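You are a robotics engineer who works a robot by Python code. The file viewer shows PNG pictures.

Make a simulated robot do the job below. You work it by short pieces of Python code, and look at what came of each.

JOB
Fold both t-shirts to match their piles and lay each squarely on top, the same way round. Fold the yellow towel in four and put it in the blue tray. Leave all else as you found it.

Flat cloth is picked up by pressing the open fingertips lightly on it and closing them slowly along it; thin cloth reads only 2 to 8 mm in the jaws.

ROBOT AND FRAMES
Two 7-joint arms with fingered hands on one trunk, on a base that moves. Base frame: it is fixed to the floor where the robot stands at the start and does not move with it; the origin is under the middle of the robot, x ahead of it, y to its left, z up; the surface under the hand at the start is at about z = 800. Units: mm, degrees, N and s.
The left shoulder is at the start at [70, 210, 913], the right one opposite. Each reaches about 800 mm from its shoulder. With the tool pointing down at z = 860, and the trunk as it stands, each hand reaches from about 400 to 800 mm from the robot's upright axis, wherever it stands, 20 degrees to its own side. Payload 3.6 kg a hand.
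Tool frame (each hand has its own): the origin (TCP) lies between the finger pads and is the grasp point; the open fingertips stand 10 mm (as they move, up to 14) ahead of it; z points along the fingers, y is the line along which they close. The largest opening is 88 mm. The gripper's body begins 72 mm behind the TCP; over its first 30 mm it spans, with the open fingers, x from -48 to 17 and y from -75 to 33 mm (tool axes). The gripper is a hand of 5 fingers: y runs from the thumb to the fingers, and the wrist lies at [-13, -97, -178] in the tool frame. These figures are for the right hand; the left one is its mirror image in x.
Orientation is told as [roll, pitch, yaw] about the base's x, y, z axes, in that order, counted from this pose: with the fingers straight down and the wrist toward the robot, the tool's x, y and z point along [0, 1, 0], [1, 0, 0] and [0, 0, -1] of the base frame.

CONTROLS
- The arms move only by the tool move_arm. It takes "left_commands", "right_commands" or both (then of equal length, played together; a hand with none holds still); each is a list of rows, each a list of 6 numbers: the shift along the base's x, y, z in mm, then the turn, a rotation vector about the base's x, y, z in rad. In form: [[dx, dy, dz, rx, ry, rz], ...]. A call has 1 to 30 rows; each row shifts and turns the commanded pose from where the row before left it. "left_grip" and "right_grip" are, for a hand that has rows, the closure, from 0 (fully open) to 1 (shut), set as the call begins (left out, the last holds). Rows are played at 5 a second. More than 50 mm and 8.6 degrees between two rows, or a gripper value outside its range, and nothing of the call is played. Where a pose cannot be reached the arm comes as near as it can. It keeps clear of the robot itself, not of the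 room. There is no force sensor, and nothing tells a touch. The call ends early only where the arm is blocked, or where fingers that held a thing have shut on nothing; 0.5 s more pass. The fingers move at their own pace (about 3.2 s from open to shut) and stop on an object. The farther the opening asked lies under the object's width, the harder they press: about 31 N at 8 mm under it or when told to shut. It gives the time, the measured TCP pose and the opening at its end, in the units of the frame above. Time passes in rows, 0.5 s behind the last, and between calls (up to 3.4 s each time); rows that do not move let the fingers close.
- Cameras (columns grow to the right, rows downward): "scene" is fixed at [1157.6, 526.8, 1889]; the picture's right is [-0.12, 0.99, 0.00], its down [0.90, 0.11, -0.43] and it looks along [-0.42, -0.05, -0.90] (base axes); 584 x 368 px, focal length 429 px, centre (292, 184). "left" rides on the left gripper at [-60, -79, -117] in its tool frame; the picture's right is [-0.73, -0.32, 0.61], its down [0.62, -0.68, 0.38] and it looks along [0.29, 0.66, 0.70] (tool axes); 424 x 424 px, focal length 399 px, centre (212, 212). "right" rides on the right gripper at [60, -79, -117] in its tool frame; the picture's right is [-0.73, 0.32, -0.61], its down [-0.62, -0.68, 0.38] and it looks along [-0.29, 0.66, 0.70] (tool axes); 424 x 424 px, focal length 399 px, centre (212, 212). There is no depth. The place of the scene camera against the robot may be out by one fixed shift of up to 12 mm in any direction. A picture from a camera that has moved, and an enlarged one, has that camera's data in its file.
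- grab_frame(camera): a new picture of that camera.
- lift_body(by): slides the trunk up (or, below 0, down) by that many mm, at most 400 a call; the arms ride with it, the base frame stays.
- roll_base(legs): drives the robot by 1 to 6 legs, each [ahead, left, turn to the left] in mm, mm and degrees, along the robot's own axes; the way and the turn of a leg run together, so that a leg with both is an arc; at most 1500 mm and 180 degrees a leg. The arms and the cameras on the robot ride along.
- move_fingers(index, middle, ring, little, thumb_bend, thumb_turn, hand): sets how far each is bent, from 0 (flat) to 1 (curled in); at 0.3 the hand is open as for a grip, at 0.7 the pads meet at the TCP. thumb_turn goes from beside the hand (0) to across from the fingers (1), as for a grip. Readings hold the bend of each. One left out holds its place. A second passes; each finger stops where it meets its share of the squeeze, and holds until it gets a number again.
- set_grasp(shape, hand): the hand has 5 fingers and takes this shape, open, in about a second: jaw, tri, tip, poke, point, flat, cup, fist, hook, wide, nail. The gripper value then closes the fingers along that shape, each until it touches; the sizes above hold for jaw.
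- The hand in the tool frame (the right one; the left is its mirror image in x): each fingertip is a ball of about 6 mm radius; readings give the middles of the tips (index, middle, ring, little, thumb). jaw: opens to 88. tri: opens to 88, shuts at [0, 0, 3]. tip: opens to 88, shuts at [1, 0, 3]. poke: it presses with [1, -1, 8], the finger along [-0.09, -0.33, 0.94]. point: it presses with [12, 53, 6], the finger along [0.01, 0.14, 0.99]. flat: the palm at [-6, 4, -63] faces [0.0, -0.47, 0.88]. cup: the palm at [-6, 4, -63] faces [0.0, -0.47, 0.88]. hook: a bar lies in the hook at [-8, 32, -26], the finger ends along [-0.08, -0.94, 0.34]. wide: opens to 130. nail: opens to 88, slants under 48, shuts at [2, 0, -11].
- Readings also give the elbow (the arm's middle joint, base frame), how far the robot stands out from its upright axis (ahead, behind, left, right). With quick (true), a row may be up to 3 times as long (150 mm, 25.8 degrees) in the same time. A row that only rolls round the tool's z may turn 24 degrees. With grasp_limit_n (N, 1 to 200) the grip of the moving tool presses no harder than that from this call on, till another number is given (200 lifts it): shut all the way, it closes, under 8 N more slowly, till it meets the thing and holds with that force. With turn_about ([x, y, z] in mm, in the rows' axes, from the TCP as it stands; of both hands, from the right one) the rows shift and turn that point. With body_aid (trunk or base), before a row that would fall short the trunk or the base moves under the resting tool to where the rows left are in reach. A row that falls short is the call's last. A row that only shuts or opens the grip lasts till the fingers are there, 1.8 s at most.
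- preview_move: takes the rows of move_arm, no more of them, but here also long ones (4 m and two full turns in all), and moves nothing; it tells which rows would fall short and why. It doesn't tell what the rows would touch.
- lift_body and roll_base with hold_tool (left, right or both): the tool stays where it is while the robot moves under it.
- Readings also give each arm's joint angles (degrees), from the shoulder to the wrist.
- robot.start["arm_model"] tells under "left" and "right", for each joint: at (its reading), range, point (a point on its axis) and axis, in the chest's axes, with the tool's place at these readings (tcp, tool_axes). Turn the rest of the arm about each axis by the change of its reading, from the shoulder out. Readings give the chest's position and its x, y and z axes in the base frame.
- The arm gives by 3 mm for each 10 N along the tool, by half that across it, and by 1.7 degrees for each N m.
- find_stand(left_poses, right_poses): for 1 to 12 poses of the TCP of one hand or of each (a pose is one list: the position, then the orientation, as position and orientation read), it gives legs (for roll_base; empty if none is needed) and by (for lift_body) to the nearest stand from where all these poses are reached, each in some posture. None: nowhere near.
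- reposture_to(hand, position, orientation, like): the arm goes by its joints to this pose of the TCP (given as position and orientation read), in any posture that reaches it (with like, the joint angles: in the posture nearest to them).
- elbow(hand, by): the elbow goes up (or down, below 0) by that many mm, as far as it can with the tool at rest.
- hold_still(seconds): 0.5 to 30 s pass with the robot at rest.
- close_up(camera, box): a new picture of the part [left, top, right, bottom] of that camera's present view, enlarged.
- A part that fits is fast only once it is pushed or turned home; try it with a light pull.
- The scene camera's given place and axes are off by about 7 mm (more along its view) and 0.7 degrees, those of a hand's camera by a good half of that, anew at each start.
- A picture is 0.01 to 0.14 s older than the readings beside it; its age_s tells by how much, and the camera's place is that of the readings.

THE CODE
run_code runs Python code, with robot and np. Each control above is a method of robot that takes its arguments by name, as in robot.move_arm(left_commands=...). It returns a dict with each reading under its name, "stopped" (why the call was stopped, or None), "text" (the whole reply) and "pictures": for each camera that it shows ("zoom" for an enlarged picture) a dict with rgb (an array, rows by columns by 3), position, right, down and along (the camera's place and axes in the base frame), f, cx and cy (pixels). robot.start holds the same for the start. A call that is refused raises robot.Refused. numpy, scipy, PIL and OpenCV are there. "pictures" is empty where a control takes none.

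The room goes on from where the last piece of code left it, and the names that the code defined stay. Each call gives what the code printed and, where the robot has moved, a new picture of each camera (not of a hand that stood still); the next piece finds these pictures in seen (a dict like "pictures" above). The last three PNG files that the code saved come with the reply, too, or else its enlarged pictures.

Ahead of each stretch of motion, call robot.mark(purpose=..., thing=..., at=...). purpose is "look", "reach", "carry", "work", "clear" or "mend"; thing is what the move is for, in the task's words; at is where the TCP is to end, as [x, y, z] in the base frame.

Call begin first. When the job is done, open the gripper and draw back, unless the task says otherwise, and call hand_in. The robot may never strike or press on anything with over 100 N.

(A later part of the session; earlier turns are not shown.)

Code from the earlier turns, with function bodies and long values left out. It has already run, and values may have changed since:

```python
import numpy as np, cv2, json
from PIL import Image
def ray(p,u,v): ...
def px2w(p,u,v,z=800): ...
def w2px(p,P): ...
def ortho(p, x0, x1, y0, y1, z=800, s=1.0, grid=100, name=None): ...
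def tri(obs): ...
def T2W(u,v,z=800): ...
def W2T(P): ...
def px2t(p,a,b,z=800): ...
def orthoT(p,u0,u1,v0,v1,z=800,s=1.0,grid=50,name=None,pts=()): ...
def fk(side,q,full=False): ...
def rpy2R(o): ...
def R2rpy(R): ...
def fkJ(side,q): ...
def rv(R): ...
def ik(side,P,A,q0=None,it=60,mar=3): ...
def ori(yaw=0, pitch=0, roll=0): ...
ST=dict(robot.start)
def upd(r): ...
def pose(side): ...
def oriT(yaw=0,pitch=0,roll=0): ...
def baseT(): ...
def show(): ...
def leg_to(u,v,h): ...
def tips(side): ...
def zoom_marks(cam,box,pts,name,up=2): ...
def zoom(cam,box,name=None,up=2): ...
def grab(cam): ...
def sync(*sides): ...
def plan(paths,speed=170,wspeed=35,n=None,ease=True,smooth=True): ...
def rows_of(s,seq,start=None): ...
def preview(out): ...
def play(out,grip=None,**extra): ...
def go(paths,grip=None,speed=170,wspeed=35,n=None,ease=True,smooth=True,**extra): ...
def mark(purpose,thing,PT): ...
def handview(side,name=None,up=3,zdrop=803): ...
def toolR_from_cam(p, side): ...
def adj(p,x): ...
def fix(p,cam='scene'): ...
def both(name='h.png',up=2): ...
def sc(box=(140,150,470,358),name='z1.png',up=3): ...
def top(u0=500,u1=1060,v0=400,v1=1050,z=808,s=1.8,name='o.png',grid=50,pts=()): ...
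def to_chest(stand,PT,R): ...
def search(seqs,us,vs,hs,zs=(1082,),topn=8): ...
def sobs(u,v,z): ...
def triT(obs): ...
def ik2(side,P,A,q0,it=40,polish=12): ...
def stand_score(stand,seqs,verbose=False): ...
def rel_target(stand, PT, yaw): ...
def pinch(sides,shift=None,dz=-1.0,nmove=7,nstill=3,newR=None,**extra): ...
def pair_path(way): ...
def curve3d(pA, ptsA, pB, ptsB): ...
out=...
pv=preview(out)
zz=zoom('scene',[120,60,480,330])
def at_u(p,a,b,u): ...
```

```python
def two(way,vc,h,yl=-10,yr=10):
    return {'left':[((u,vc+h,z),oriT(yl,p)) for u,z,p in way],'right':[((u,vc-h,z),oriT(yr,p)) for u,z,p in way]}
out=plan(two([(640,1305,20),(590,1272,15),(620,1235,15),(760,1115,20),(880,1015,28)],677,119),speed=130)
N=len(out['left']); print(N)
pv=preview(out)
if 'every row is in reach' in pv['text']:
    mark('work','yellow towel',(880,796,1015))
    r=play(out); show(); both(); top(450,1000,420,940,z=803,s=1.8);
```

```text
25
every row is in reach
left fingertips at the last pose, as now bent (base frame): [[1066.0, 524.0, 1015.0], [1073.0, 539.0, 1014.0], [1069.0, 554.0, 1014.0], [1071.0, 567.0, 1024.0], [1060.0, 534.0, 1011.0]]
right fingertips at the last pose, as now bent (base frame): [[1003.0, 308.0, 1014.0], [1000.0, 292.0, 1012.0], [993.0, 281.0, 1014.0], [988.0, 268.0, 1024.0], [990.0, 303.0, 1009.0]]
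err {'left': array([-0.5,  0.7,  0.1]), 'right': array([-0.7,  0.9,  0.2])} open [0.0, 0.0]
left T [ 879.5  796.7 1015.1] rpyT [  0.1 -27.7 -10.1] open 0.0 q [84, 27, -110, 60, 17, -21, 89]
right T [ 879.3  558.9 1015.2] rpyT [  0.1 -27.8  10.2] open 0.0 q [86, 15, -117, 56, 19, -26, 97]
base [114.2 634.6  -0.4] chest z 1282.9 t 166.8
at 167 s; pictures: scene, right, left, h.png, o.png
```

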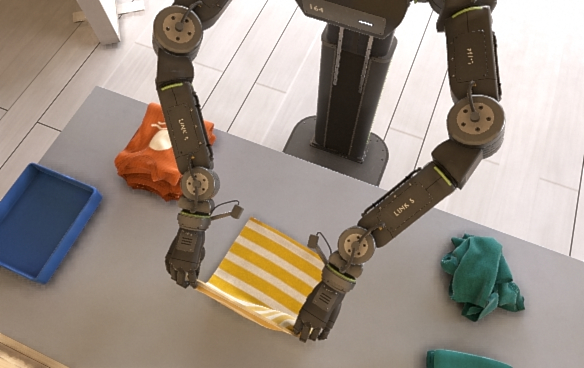

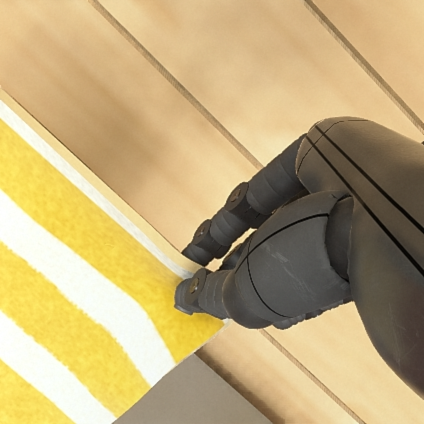

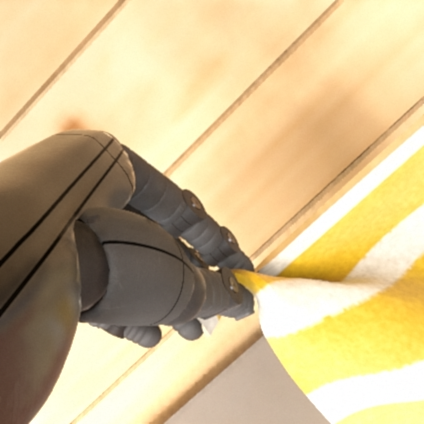

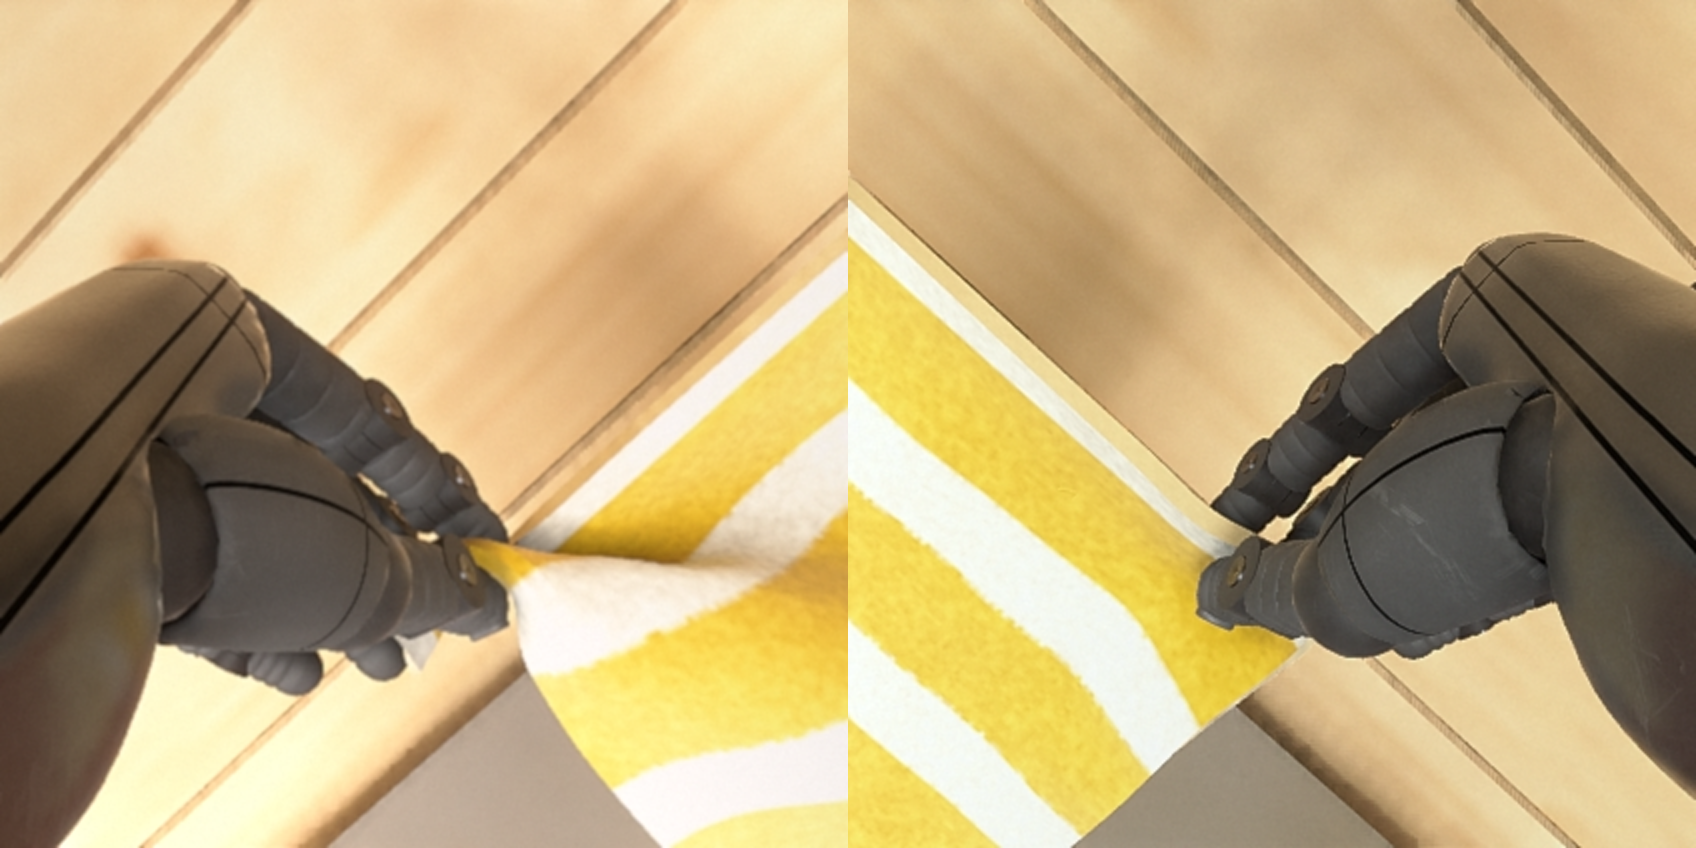

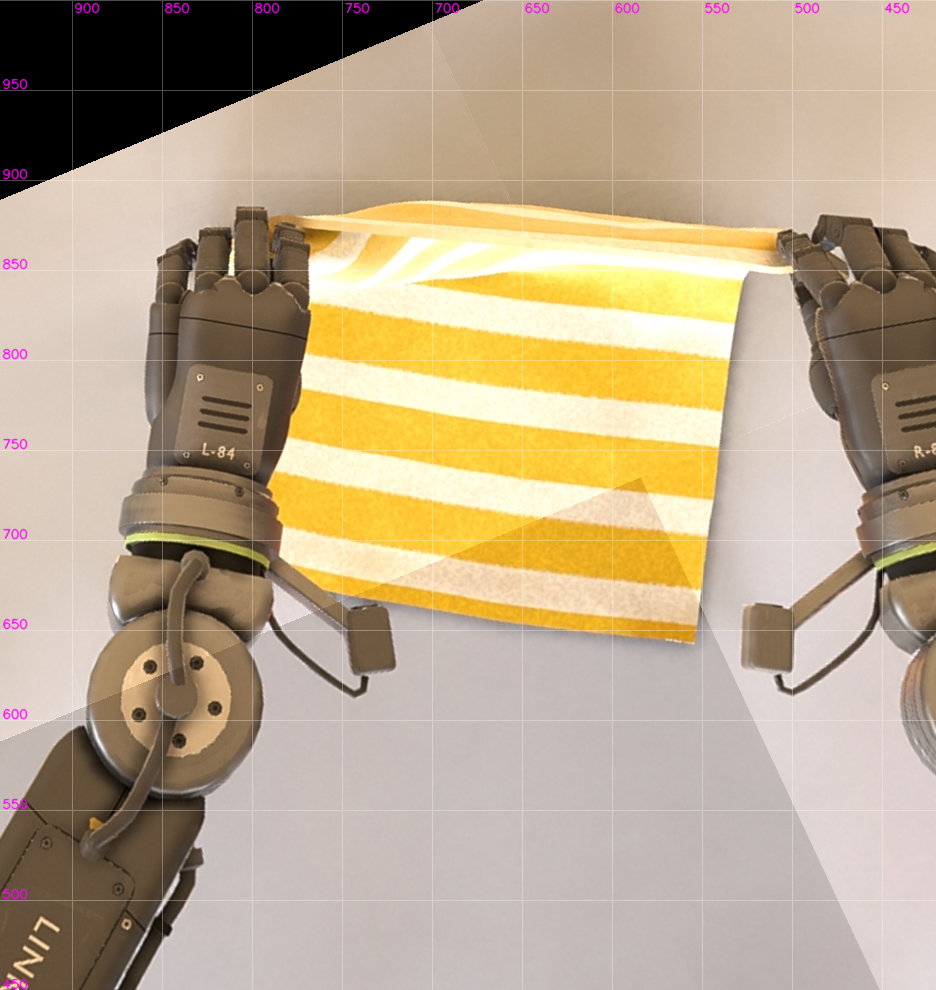

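```python
out=plan({'left':[((822,799,985),oriT(-13,32)),((750,805,915),oriT(-16,36)),((706,809,836),oriT(-18,40))],
          'right':[((805,561,985),oriT(7,32)),((720,567,915),oriT(4,36)),((670,572,836),oriT(2,40))]},speed=120)
pv=preview(out)
if 'every row is in reach' in pv['text']:
    mark('work','yellow towel',(706,809,836))
    r=play(out); show(); both(); top(550,950,450,920,z=806,s=2.2);
```

```text
every row is in reach
left fingertips at the last pose, as now bent (base frame): [[901.0, 582.0, 838.0], [909.0, 596.0, 837.0], [907.0, 611.0, 835.0], [911.0, 625.0, 844.0], [896.0, 592.0, 832.0]]
right fingertips at the last pose, as now bent (base frame): [[804.0, 377.0, 836.0], [800.0, 361.0, 834.0], [791.0, 351.0, 835.0], [783.0, 340.0, 844.0], [793.0, 373.0, 828.0]]
err {'left': array([-0.9,  0.2, -0.3]), 'right': array([-1.1,  1.3,  0.6])} open [0.0, 0.0]
left T [705.1 809.2 835.7] rpyT [  0.  -39.9 -17.9] open 0.0 q [40, 41, -85, 77, -69, -33, 136]
right T [668.9 573.3 836.6] rpyT [ -0.4 -40.    2.4] open 0.0 q [53, 22, -112, 82, -34, -72, 124]
base [114.2 634.6  -0.4] chest z 1283.3 t 170.4
at 170 s; pictures: scene, right, left, h.png, o.png
```

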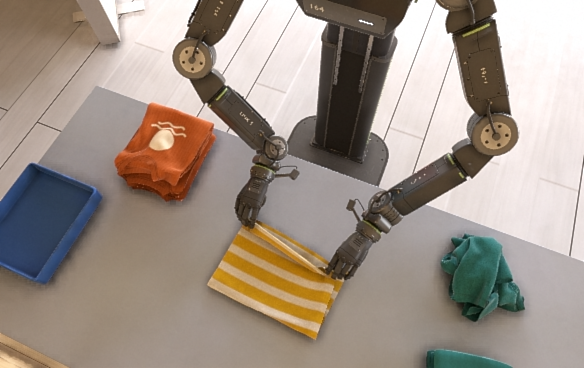

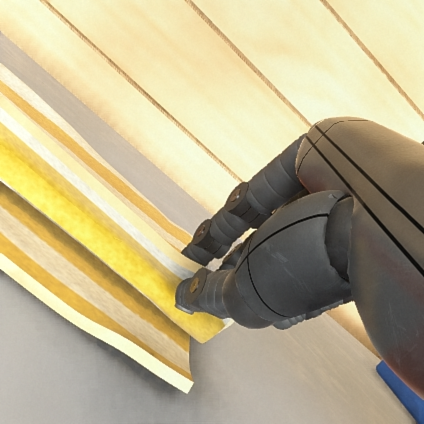

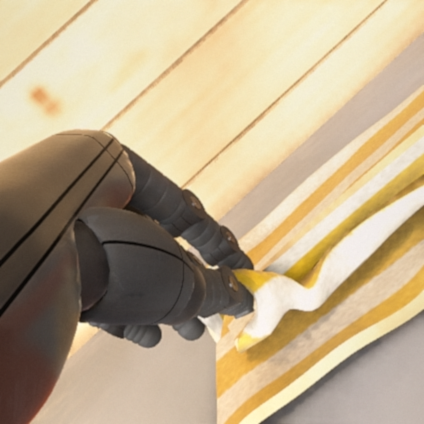

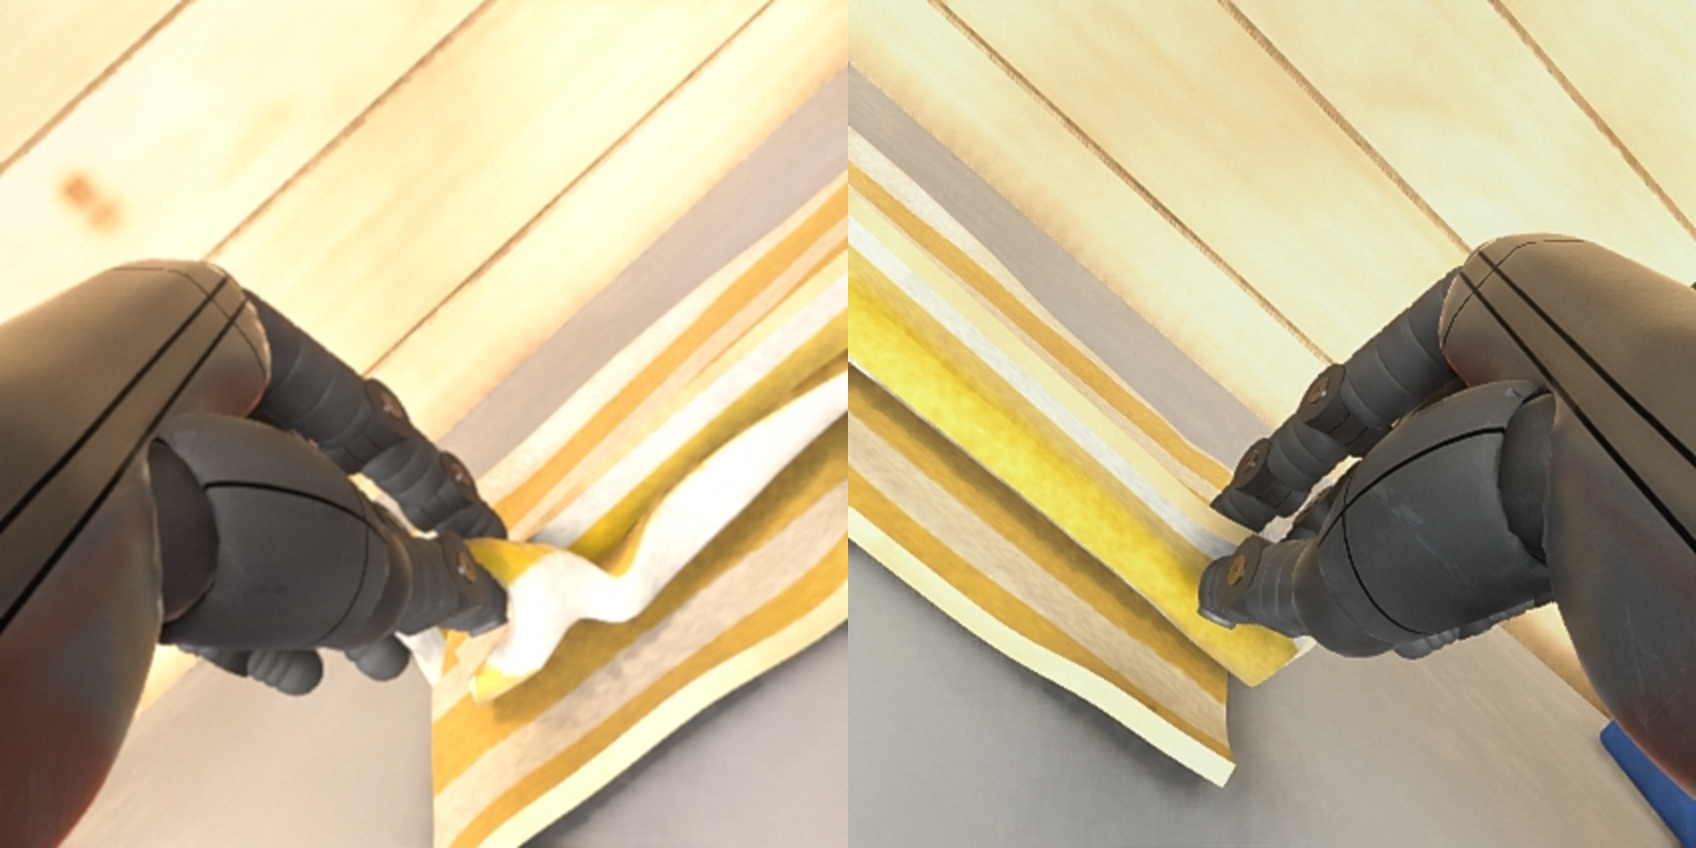

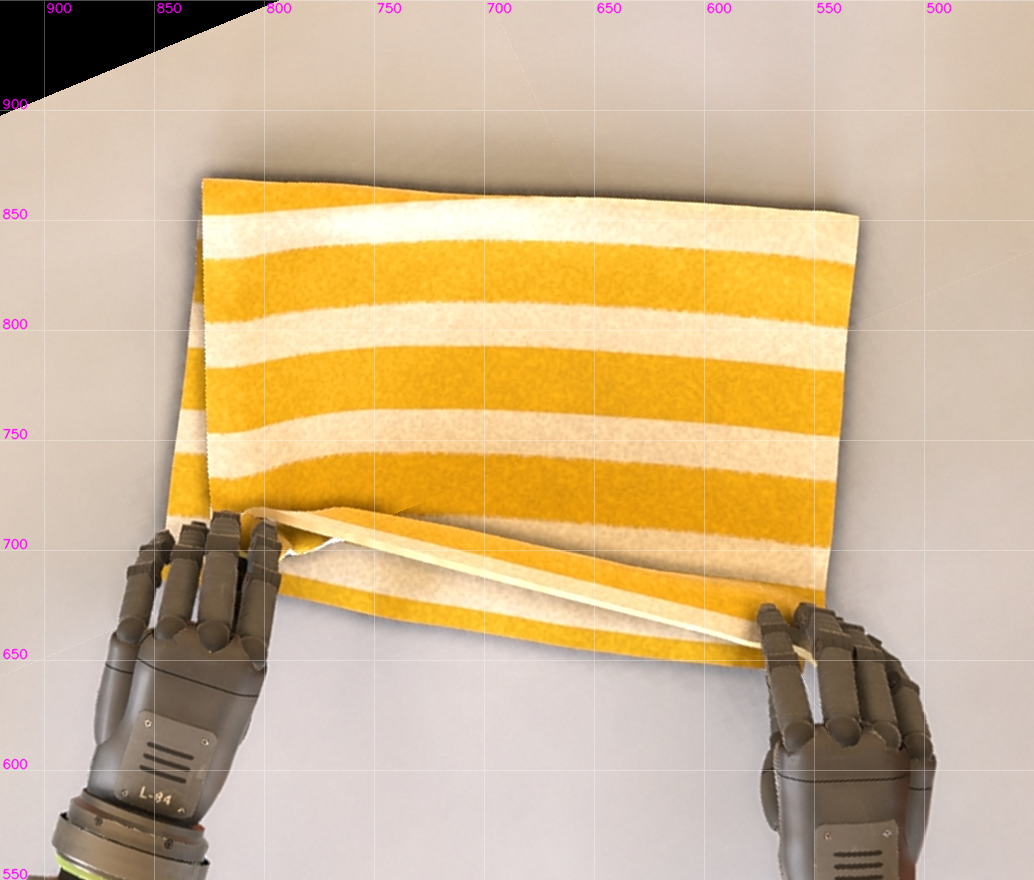

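```python
out=plan({'left':[((790,803,925),oriT(-16,36)),((888,794,972),oriT(-16,32)),((828,802,940),oriT(-16,34)),((778,810,876),oriT(-17,38)),((738,816,832),oriT(-18,40))],
          'right':[((755,565,938),oriT(4,36)),((850,554,992),oriT(4,32)),((785,562,965),oriT(4,34)),((717,570,893),oriT(3,38)),((667,577,830),oriT(2,40))]},speed=130)
print(len(out['left']))
pv=preview(out)
if 'every row is in reach' in pv['text']:
    mark('mend','yellow towel',(738,816,832))
    r=play(out); show(); both(); top(550,950,450,920,z=806,s=2.2);
```

```text
22
every row is in reach
left fingertips at the last pose, as now bent (base frame): [[933.0, 581.0, 834.0], [942.0, 595.0, 832.0], [940.0, 610.0, 831.0], [943.0, 623.0, 840.0], [929.0, 591.0, 828.0]]
right fingertips at the last pose, as now bent (base frame): [[803.0, 382.0, 830.0], [798.0, 366.0, 828.0], [789.0, 357.0, 829.0], [782.0, 345.0, 838.0], [791.0, 379.0, 822.0]]
err {'left': array([-0.5, -0. , -0.4]), 'right': array([0.4, 1.5, 1.8])} open [0.0, 0.0]
left T [737.5 816.  831.6] rpyT [ -0.2 -39.7 -18.1] open 0.0 q [37, 36, -75, 67, -81, -25, 143]
right T [667.4 578.5 831.8] rpyT [ -0.  -40.1   2.2] open 0.0 q [51, 21, -110, 80, -35, -71, 123]
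base [114.2 634.6  -0.4] chest z 1283.5 t 175.3
at 176 s; pictures: scene, right, left, h.png, o.png
```

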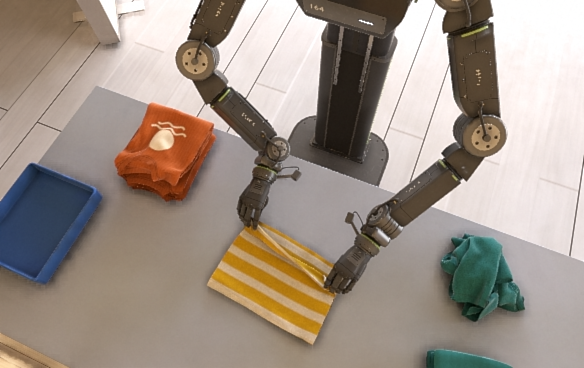

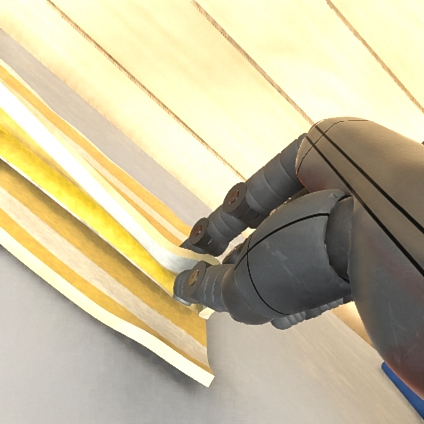

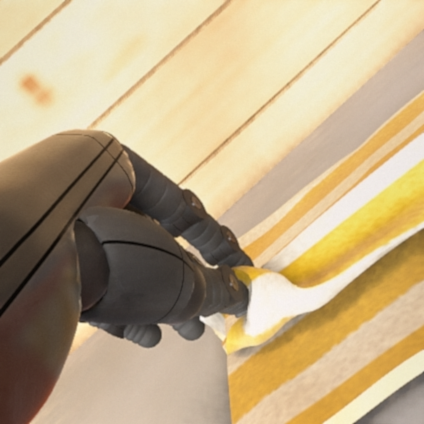

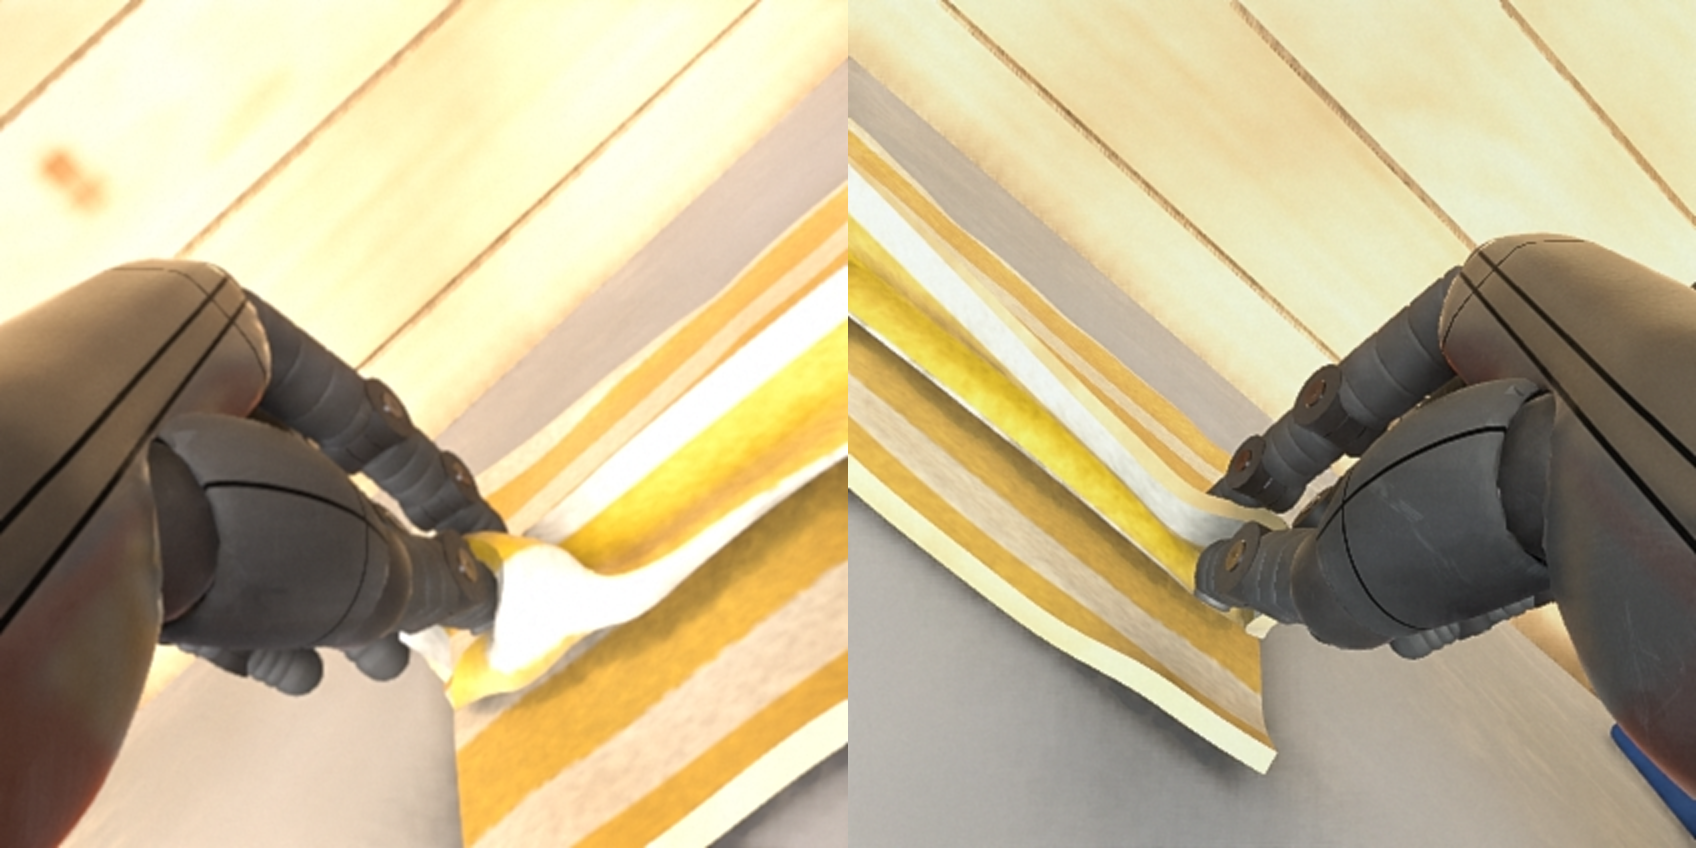

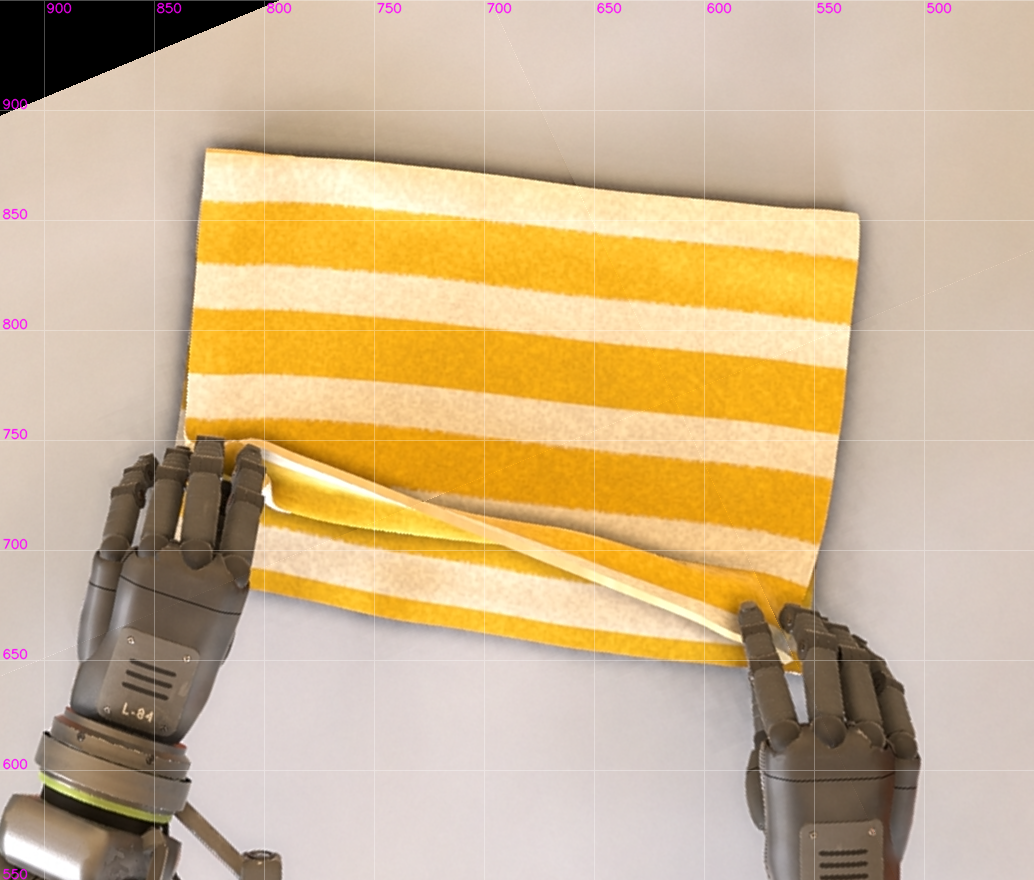

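```python
mark('clear','yellow towel',(742,814,850))
r=go({'left':[((738,814,836),oriT(-18,32)),((742,814,850),oriT(-16,10))],'right':[((662,573,835),oriT(2,34)),((650,572,852),oriT(0,10))]},grip={'left':0.65,'right':0.65},n=9); show()
both(); top(550,950,450,920,z=806,s=2.2);
```

```text
err {'left': array([-0.7,  1.1,  0. ]), 'right': array([-1. ,  0.4,  0.8])} open [31.2, 31.6]
left T [741.3 815.1 850. ] rpyT [ -0.1 -10.  -15.9] open 31.2 q [74, 34, -118, 74, 15, -22, 89]
right T [649.  572.4 852.8] rpyT [  0.2 -10.1   0. ] open 31.6 q [62, 27, -104, 94, 8, -64, 99]
base [114.2 634.6  -0.4] chest z 1283.3 t 178.1
at 178 s; pictures: scene, right, left, h.png, o.png
```

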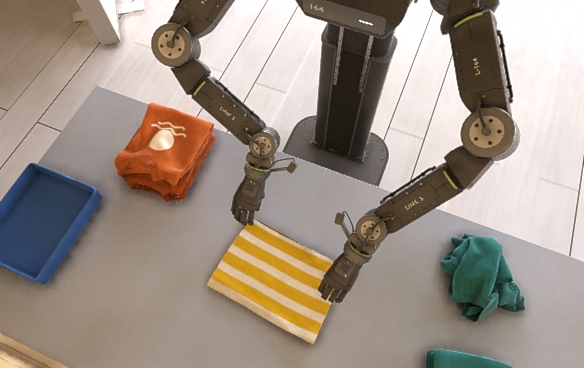

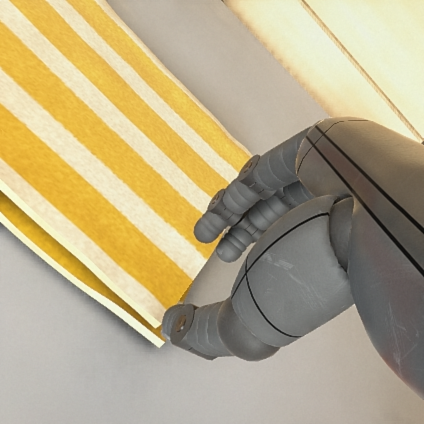

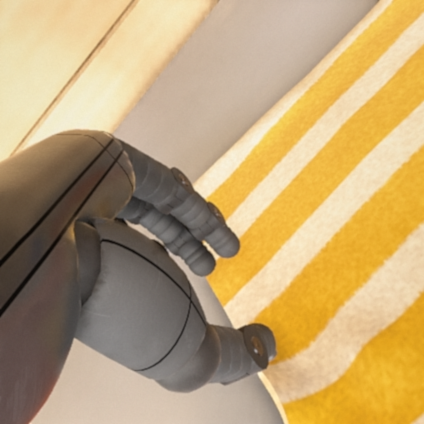

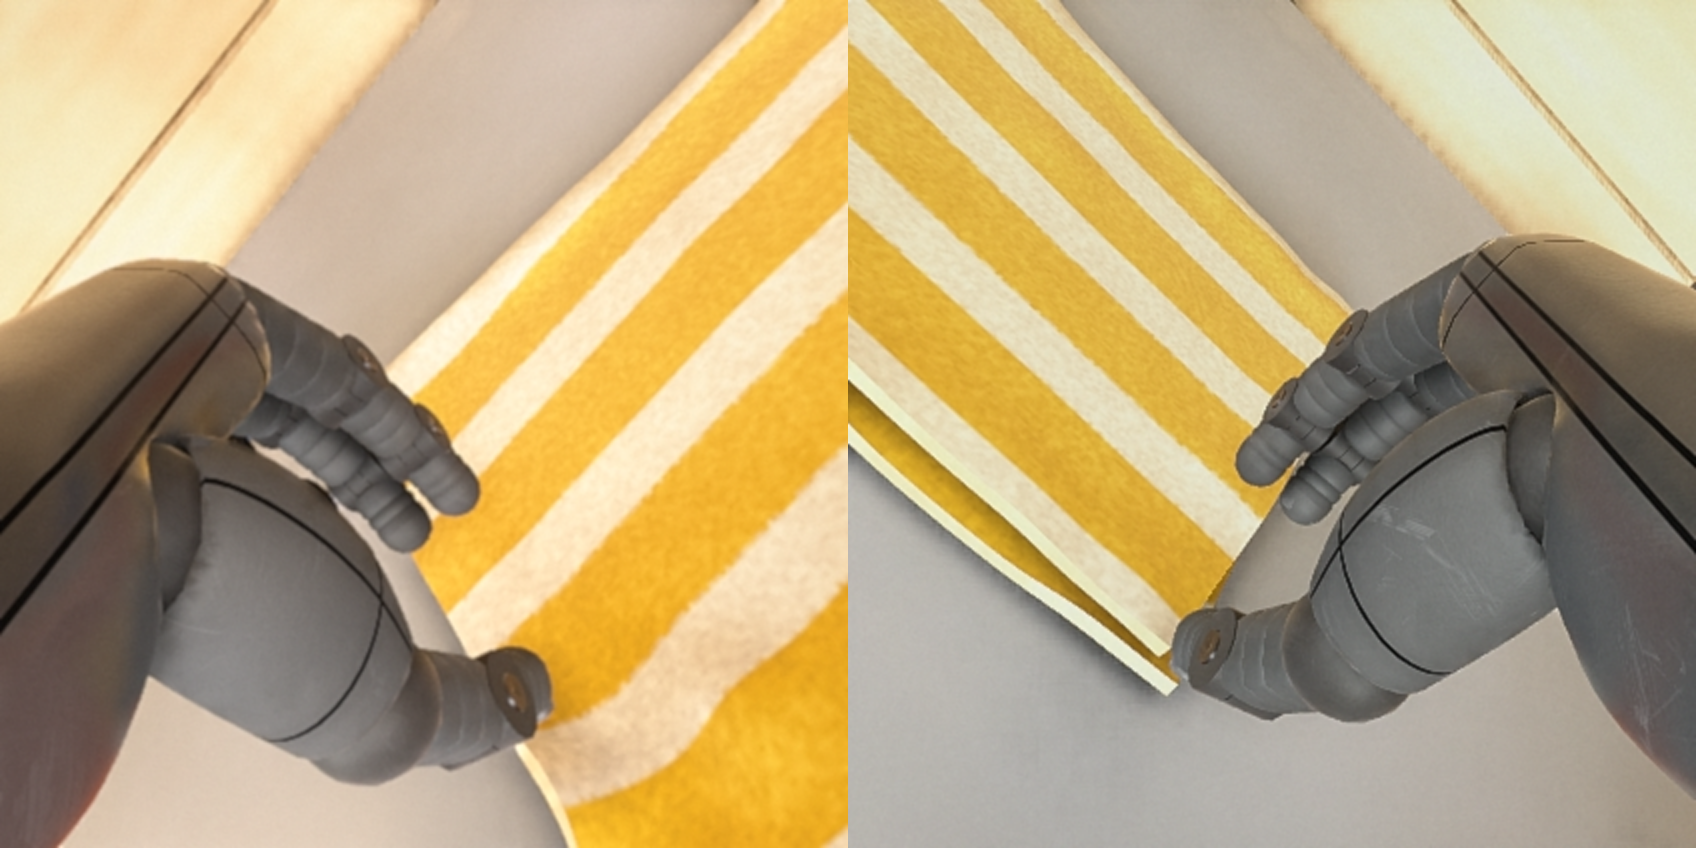

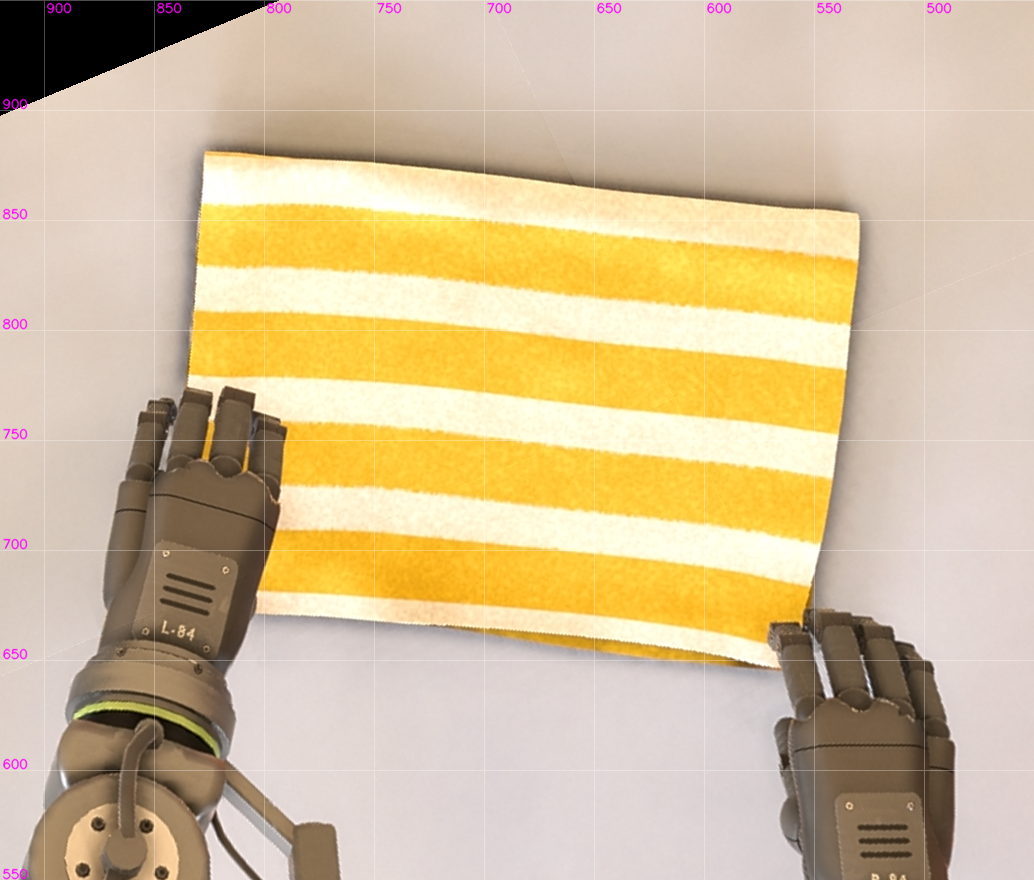

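```python
YL,YR=-76,66
seqs={'left':[((707,820,810),oriT(YL)),((696,700,915),oriT(YL)),((684,580,835),oriT(YL))],
      'right':[((848,806,810),oriT(YR)),((836,680,915),oriT(YR)),((824,560,835),oriT(YR))]}
for st in [(270,690,0,1083),(250,700,0,1083),(270,660,3,1083),(270,700,0,1150),(280,700,0,1200)]: print(st,stand_score(st,seqs))
```

```text
(270, 690, 0, 1083) 19.826466315732286
(250, 700, 0, 1083) 18.645565019498722
(270, 660, 3, 1083) 19.391644990591054
(270, 700, 0, 1150) 18.10931489935869
(280, 700, 0, 1200) 17.528430203077658
at 178 s; pictures: none, as the robot has not moved
```

```python
sc_=stand_score((320,700,0,1283),seqs,True); print(sc_)
if sc_>12:
    stand=(320,700,0)
    mark('reach','yellow towel',(707,820,835))
    # arms first take the posture that the drive carries to the corners
    pl,yl=rel_target(stand,(707,820,860),YL); pr,yr=rel_target(stand,(848,806,860),YR); print(pl,pr)
    out=plan({'left':[(pl,oriT(yl))],'right':[(pr,oriT(yr))]},speed=200,wspeed=38)
    pv=preview(out)
```

```text
left (707, 820, 810) [  79.   39. -137.  101.   44.   -4.   21.] 10
left (696, 700, 915) [  66.   37. -101.  116.   54.  -40.   12.] 28
left (684, 580, 835) [ 52.  14. -98.  93.  43. -41.  15.] 29
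right (848, 806, 810) [  74.   -7. -136.   50.  -43.   12.  144.] 8
right (836, 680, 915) [  99.   15. -143.   89.  -43.    4.  145.] 4
right (824, 560, 835) [  69.   41. -110.   83.  -76.   22.  140.] 32
3.919645198780586
at 178 s; pictures: none, as the robot has not moved
```

```python
stand=(275,700,0)
pl,yl=rel_target(stand,(707,820,1010),YL); pr,yr=rel_target(stand,(848,806,1010),YR); print(pl,pr)
out=plan({'left':[((640,800,940),oriT(-50)),(pl,oriT(yl))],'right':[((660,620,940),oriT(36)),(pr,oriT(yr))]},speed=200,wspeed=38)
pv=preview(out)
if 'every row is in reach' in pv['text']:
    mark('reach','yellow towel',(707,820,835))
    r=play(out,grip={'left':0.55,'right':0.55}); show()
    r=upd(robot.roll_base(legs=[leg_to(*stand)])); 
    r=upd(robot.lift_body(by=-160)); sync(); show()
    _,a=handview('left',up=2,zdrop=806); _,b=handview('right',up=2,zdrop=806); Image.fromarray(np.hstack([a,b])).save('h.png')
```

```text
(np.float64(546.9928019161498), np.float64(751.5703145016186), 1010) (np.float64(687.891628201439), np.float64(736.5862979697305), 1010)
every row is in reach
left fingertips at the last pose, as now bent (base frame): [[722.0, 558.0, 1007.0], [736.0, 556.0, 1007.0], [750.0, 556.0, 1010.0], [763.0, 553.0, 1020.0], [728.0, 601.0, 1008.0]]
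right fingertips at the last pose, as now bent (base frame): [[869.0, 546.0, 1008.0], [880.0, 537.0, 1008.0], [891.0, 529.0, 1011.0], [901.0, 521.0, 1021.0], [845.0, 510.0, 1008.0]]
err {'left': array([-0.5,  0.8,  0.2]), 'right': array([-0.7,  0.9,  0. ])} open [38.2, 38.8]
left T [ 546.5  752.4 1010.2] rpyT [ -0.2  -0.3 -76.5] open 38.2 q [102, 53, -122, 118, 100, -31, -22]
right T [ 687.2  737.5 1010. ] rpyT [ 0.2  0.  65.6] open 38.8 q [89, 8, -106, 69, 100, -37, -8]
base [114.2 634.6  -0.4] chest z 1280.2 t 181.7
left T [705.3 825.2 849.9] rpyT [ -0.2  -0.3 -75.9] open 38.2 q [101, 53, -122, 118, 100, -31, -22]
right T [846.4 812.1 851.1] rpyT [ 0.2  0.  66.2] open 38.8 q [88, 8, -106, 69, 100, -38, -8]
base [274.  708.1   0.3] chest z 1122.2 t 186.7
at 187 s; pictures: scene, right, left, h.png
```

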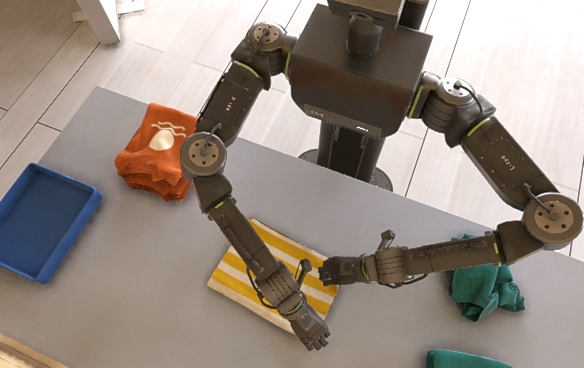

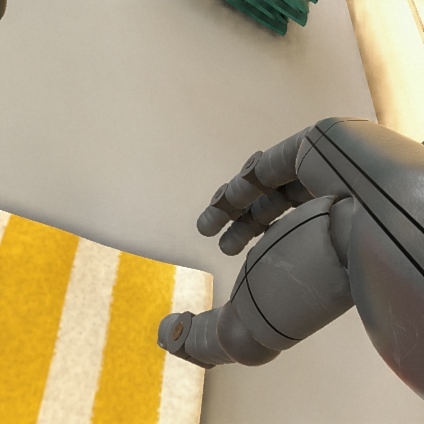

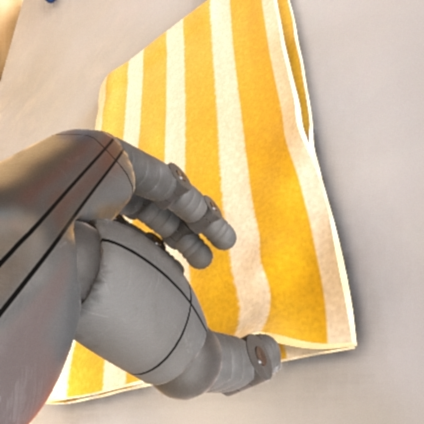

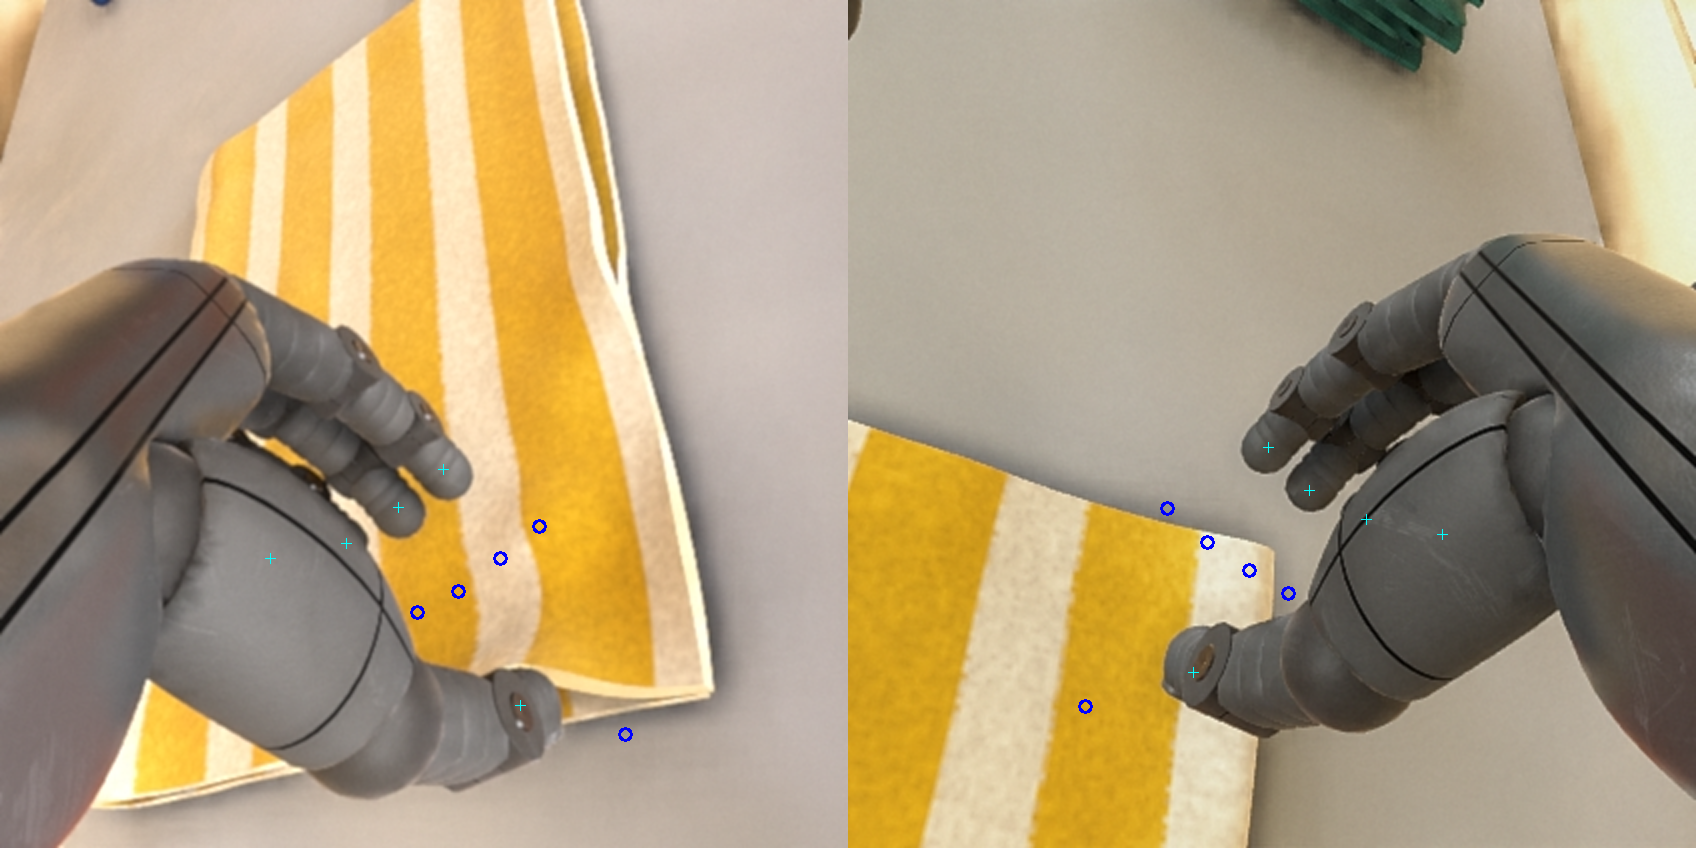

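```python
r=go({'left':[((706,815,822),oriT(YL,1)),((706,815,810),oriT(YL,1))],'right':[((848,801,822),oriT(YR,1)),((848,801,810),oriT(YR,1))]},speed=55)
print(W2T(tips('left')).round(1),W2T(tips('right')).round(1))
mark('work','yellow towel',(709,803,809))
r=pinch(['left','right'],{'left':12,'right':-12},dz=-0.5,nmove=8,nstill=3,grasp_limit_n=20); show()
print(ST['left_fingertips'],ST['right_fingertips']); both()
```

```text
err {'left': array([-0.3, -1.1,  3.7]), 'right': array([-0.3, -0.4,  4.2])} open [38.8, 39.6]
[[706.5 787.7 811.1]
 [720.4 791.8 811.3]
 [734.2 794.3 813.8]
 [748.  795.4 823.6]
 [699.8 840.2 812. ]] [[853.4 826.3 812. ]
 [865.9 818.7 813.2]
 [879.2 815.1 814.7]
 [891.8 811.1 825.4]
 [836.8 776.8 811.3]]
err {'left': array([ 0.2, -1. ,  4.5]), 'right': array([-1.4, -0.3,  5.4])} open [0.0, 0.6]
left T [709.1 802.4 814. ] rpyT [  0.2  -1.  -75.9] open 0.0 q [97, 47, -124, 114, 95, -24, -18]
right T [841.8 789.8 814.9] rpyT [-0.2 -1.2 66.3] open 0.6 q [85, 11, -108, 71, 98, -33, -10]
base [273.9 708.1   0.3] chest z 1120.2 t 191.3
[[-5.1, 1.5, 3.1], [9.1, 2.3, 2.5], [23.2, -0.8, 0.2], [37.6, -0.2, -10.3], [0.9, -14.4, 3.3]] [[5.1, 6.3, 4.2], [-8.9, 6.7, 3.2], [-23.7, 0.1, 0.4], [-35.1, 0.8, -10.3], [0.1, -11.4, 2.1]]
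at 191 s; pictures: scene, right, left, h.png
```

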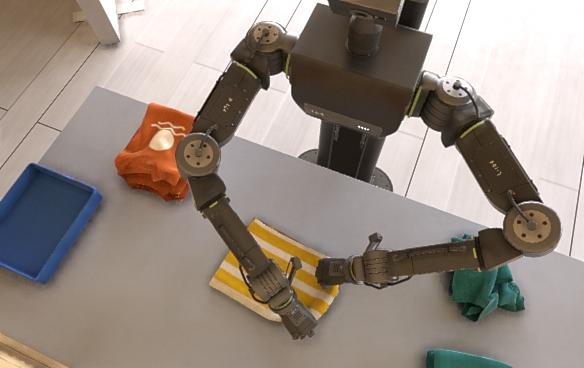

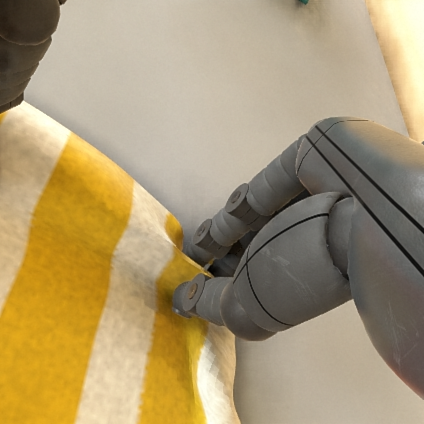

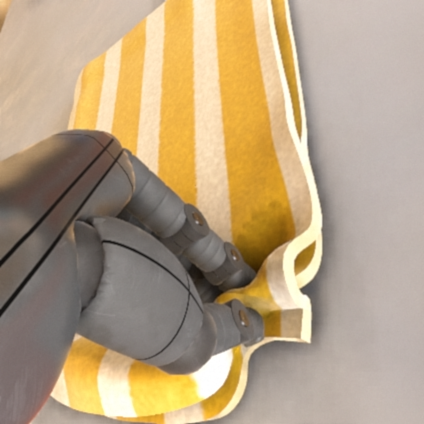

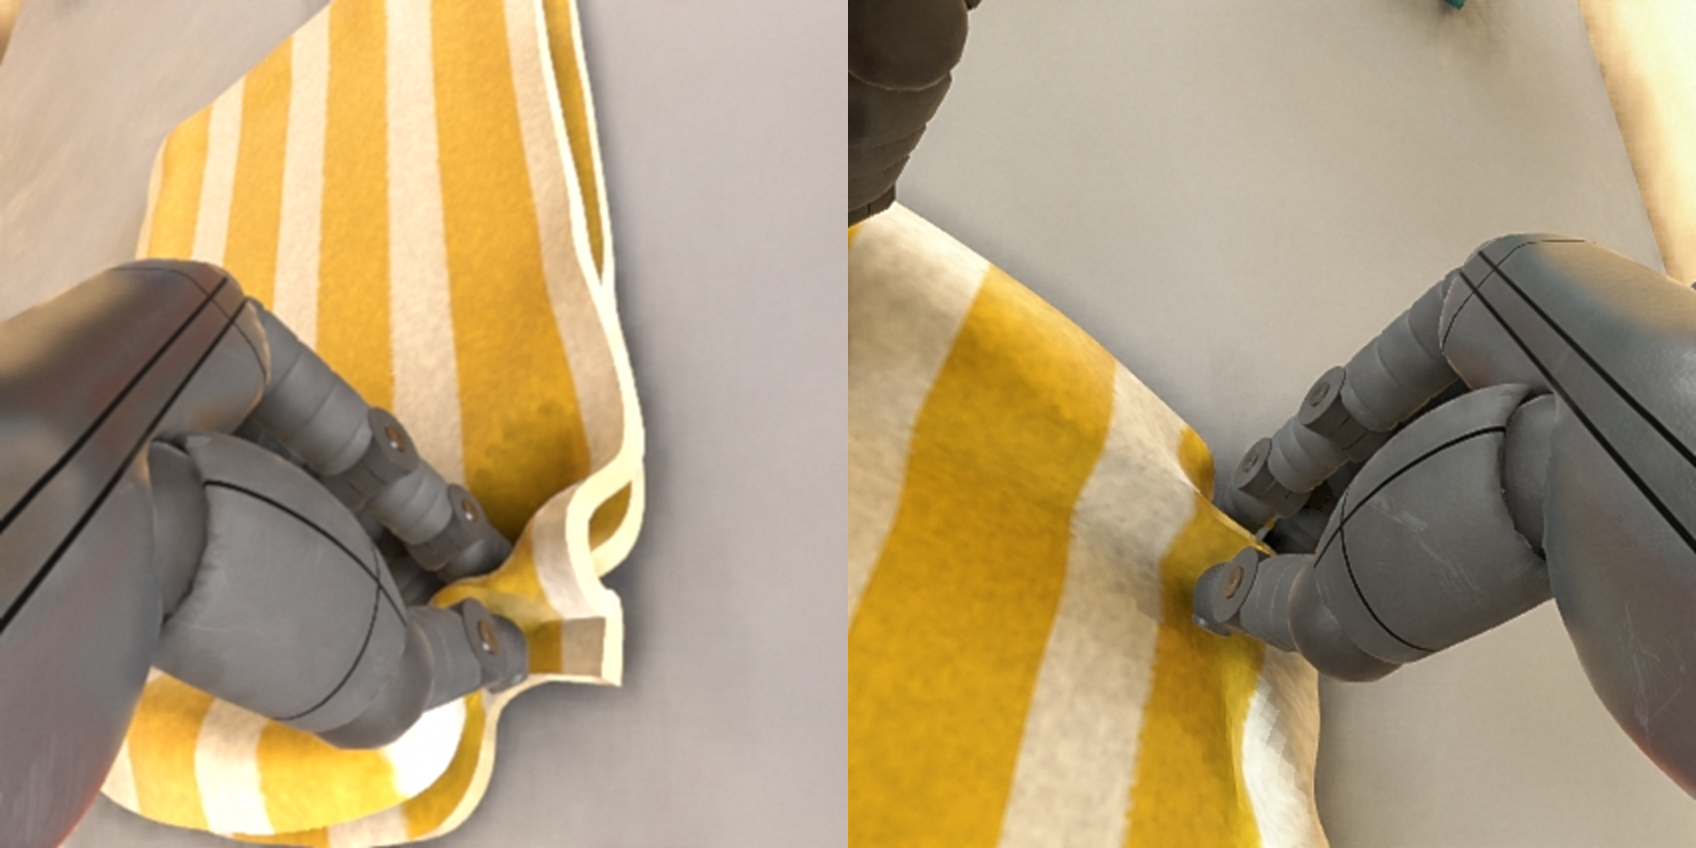

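```python
out=plan({'left':[((706,778,855),oriT(YL,0)),((698,700,900),oriT(YL,-6)),((692,640,880),oriT(YL,-12)),((689,604,840),oriT(YL,-18))],
          'right':[((839,766,855),oriT(YR,2)),((832,686,900),oriT(YR,8)),((826,626,880),oriT(YR,14)),((822,590,840),oriT(YR,20))]},speed=110)
pv=preview(out)
if 'every row is in reach' in pv['text']:
    mark('work','yellow towel',(689,604,840))
    r=play(out); show(); both(); top(550,950,450,850,z=810,s=2.2);
```

```text
every row is in reach
left fingertips at the last pose, as now bent (base frame): [[821.0, 398.0, 837.0], [837.0, 398.0, 837.0], [849.0, 398.0, 840.0], [862.0, 394.0, 849.0], [828.0, 412.0, 841.0]]
right fingertips at the last pose, as now bent (base frame): [[949.0, 357.0, 838.0], [960.0, 347.0, 838.0], [967.0, 333.0, 838.0], [975.0, 324.0, 849.0], [943.0, 341.0, 834.0]]
err {'left': array([ 0.9, -0.3, -0.2]), 'right': array([-0.8, -0.9, -0.7])} open [0.0, 0.0]
left T [689.9 603.7 839.8] rpyT [ -0.1  17.9 -76.1] open 0.0 q [102, 2, -118, 95, 96, -43, 14]
right T [821.2 589.1 839.3] rpyT [  0.2 -19.8  65.8] open 0.0 q [71, 52, -90, 94, 120, -28, -52]
base [273.9 708.1   0.3] chest z 1120.6 t 195.8
at 196 s; pictures: scene, right, left, h.png, o.png
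```

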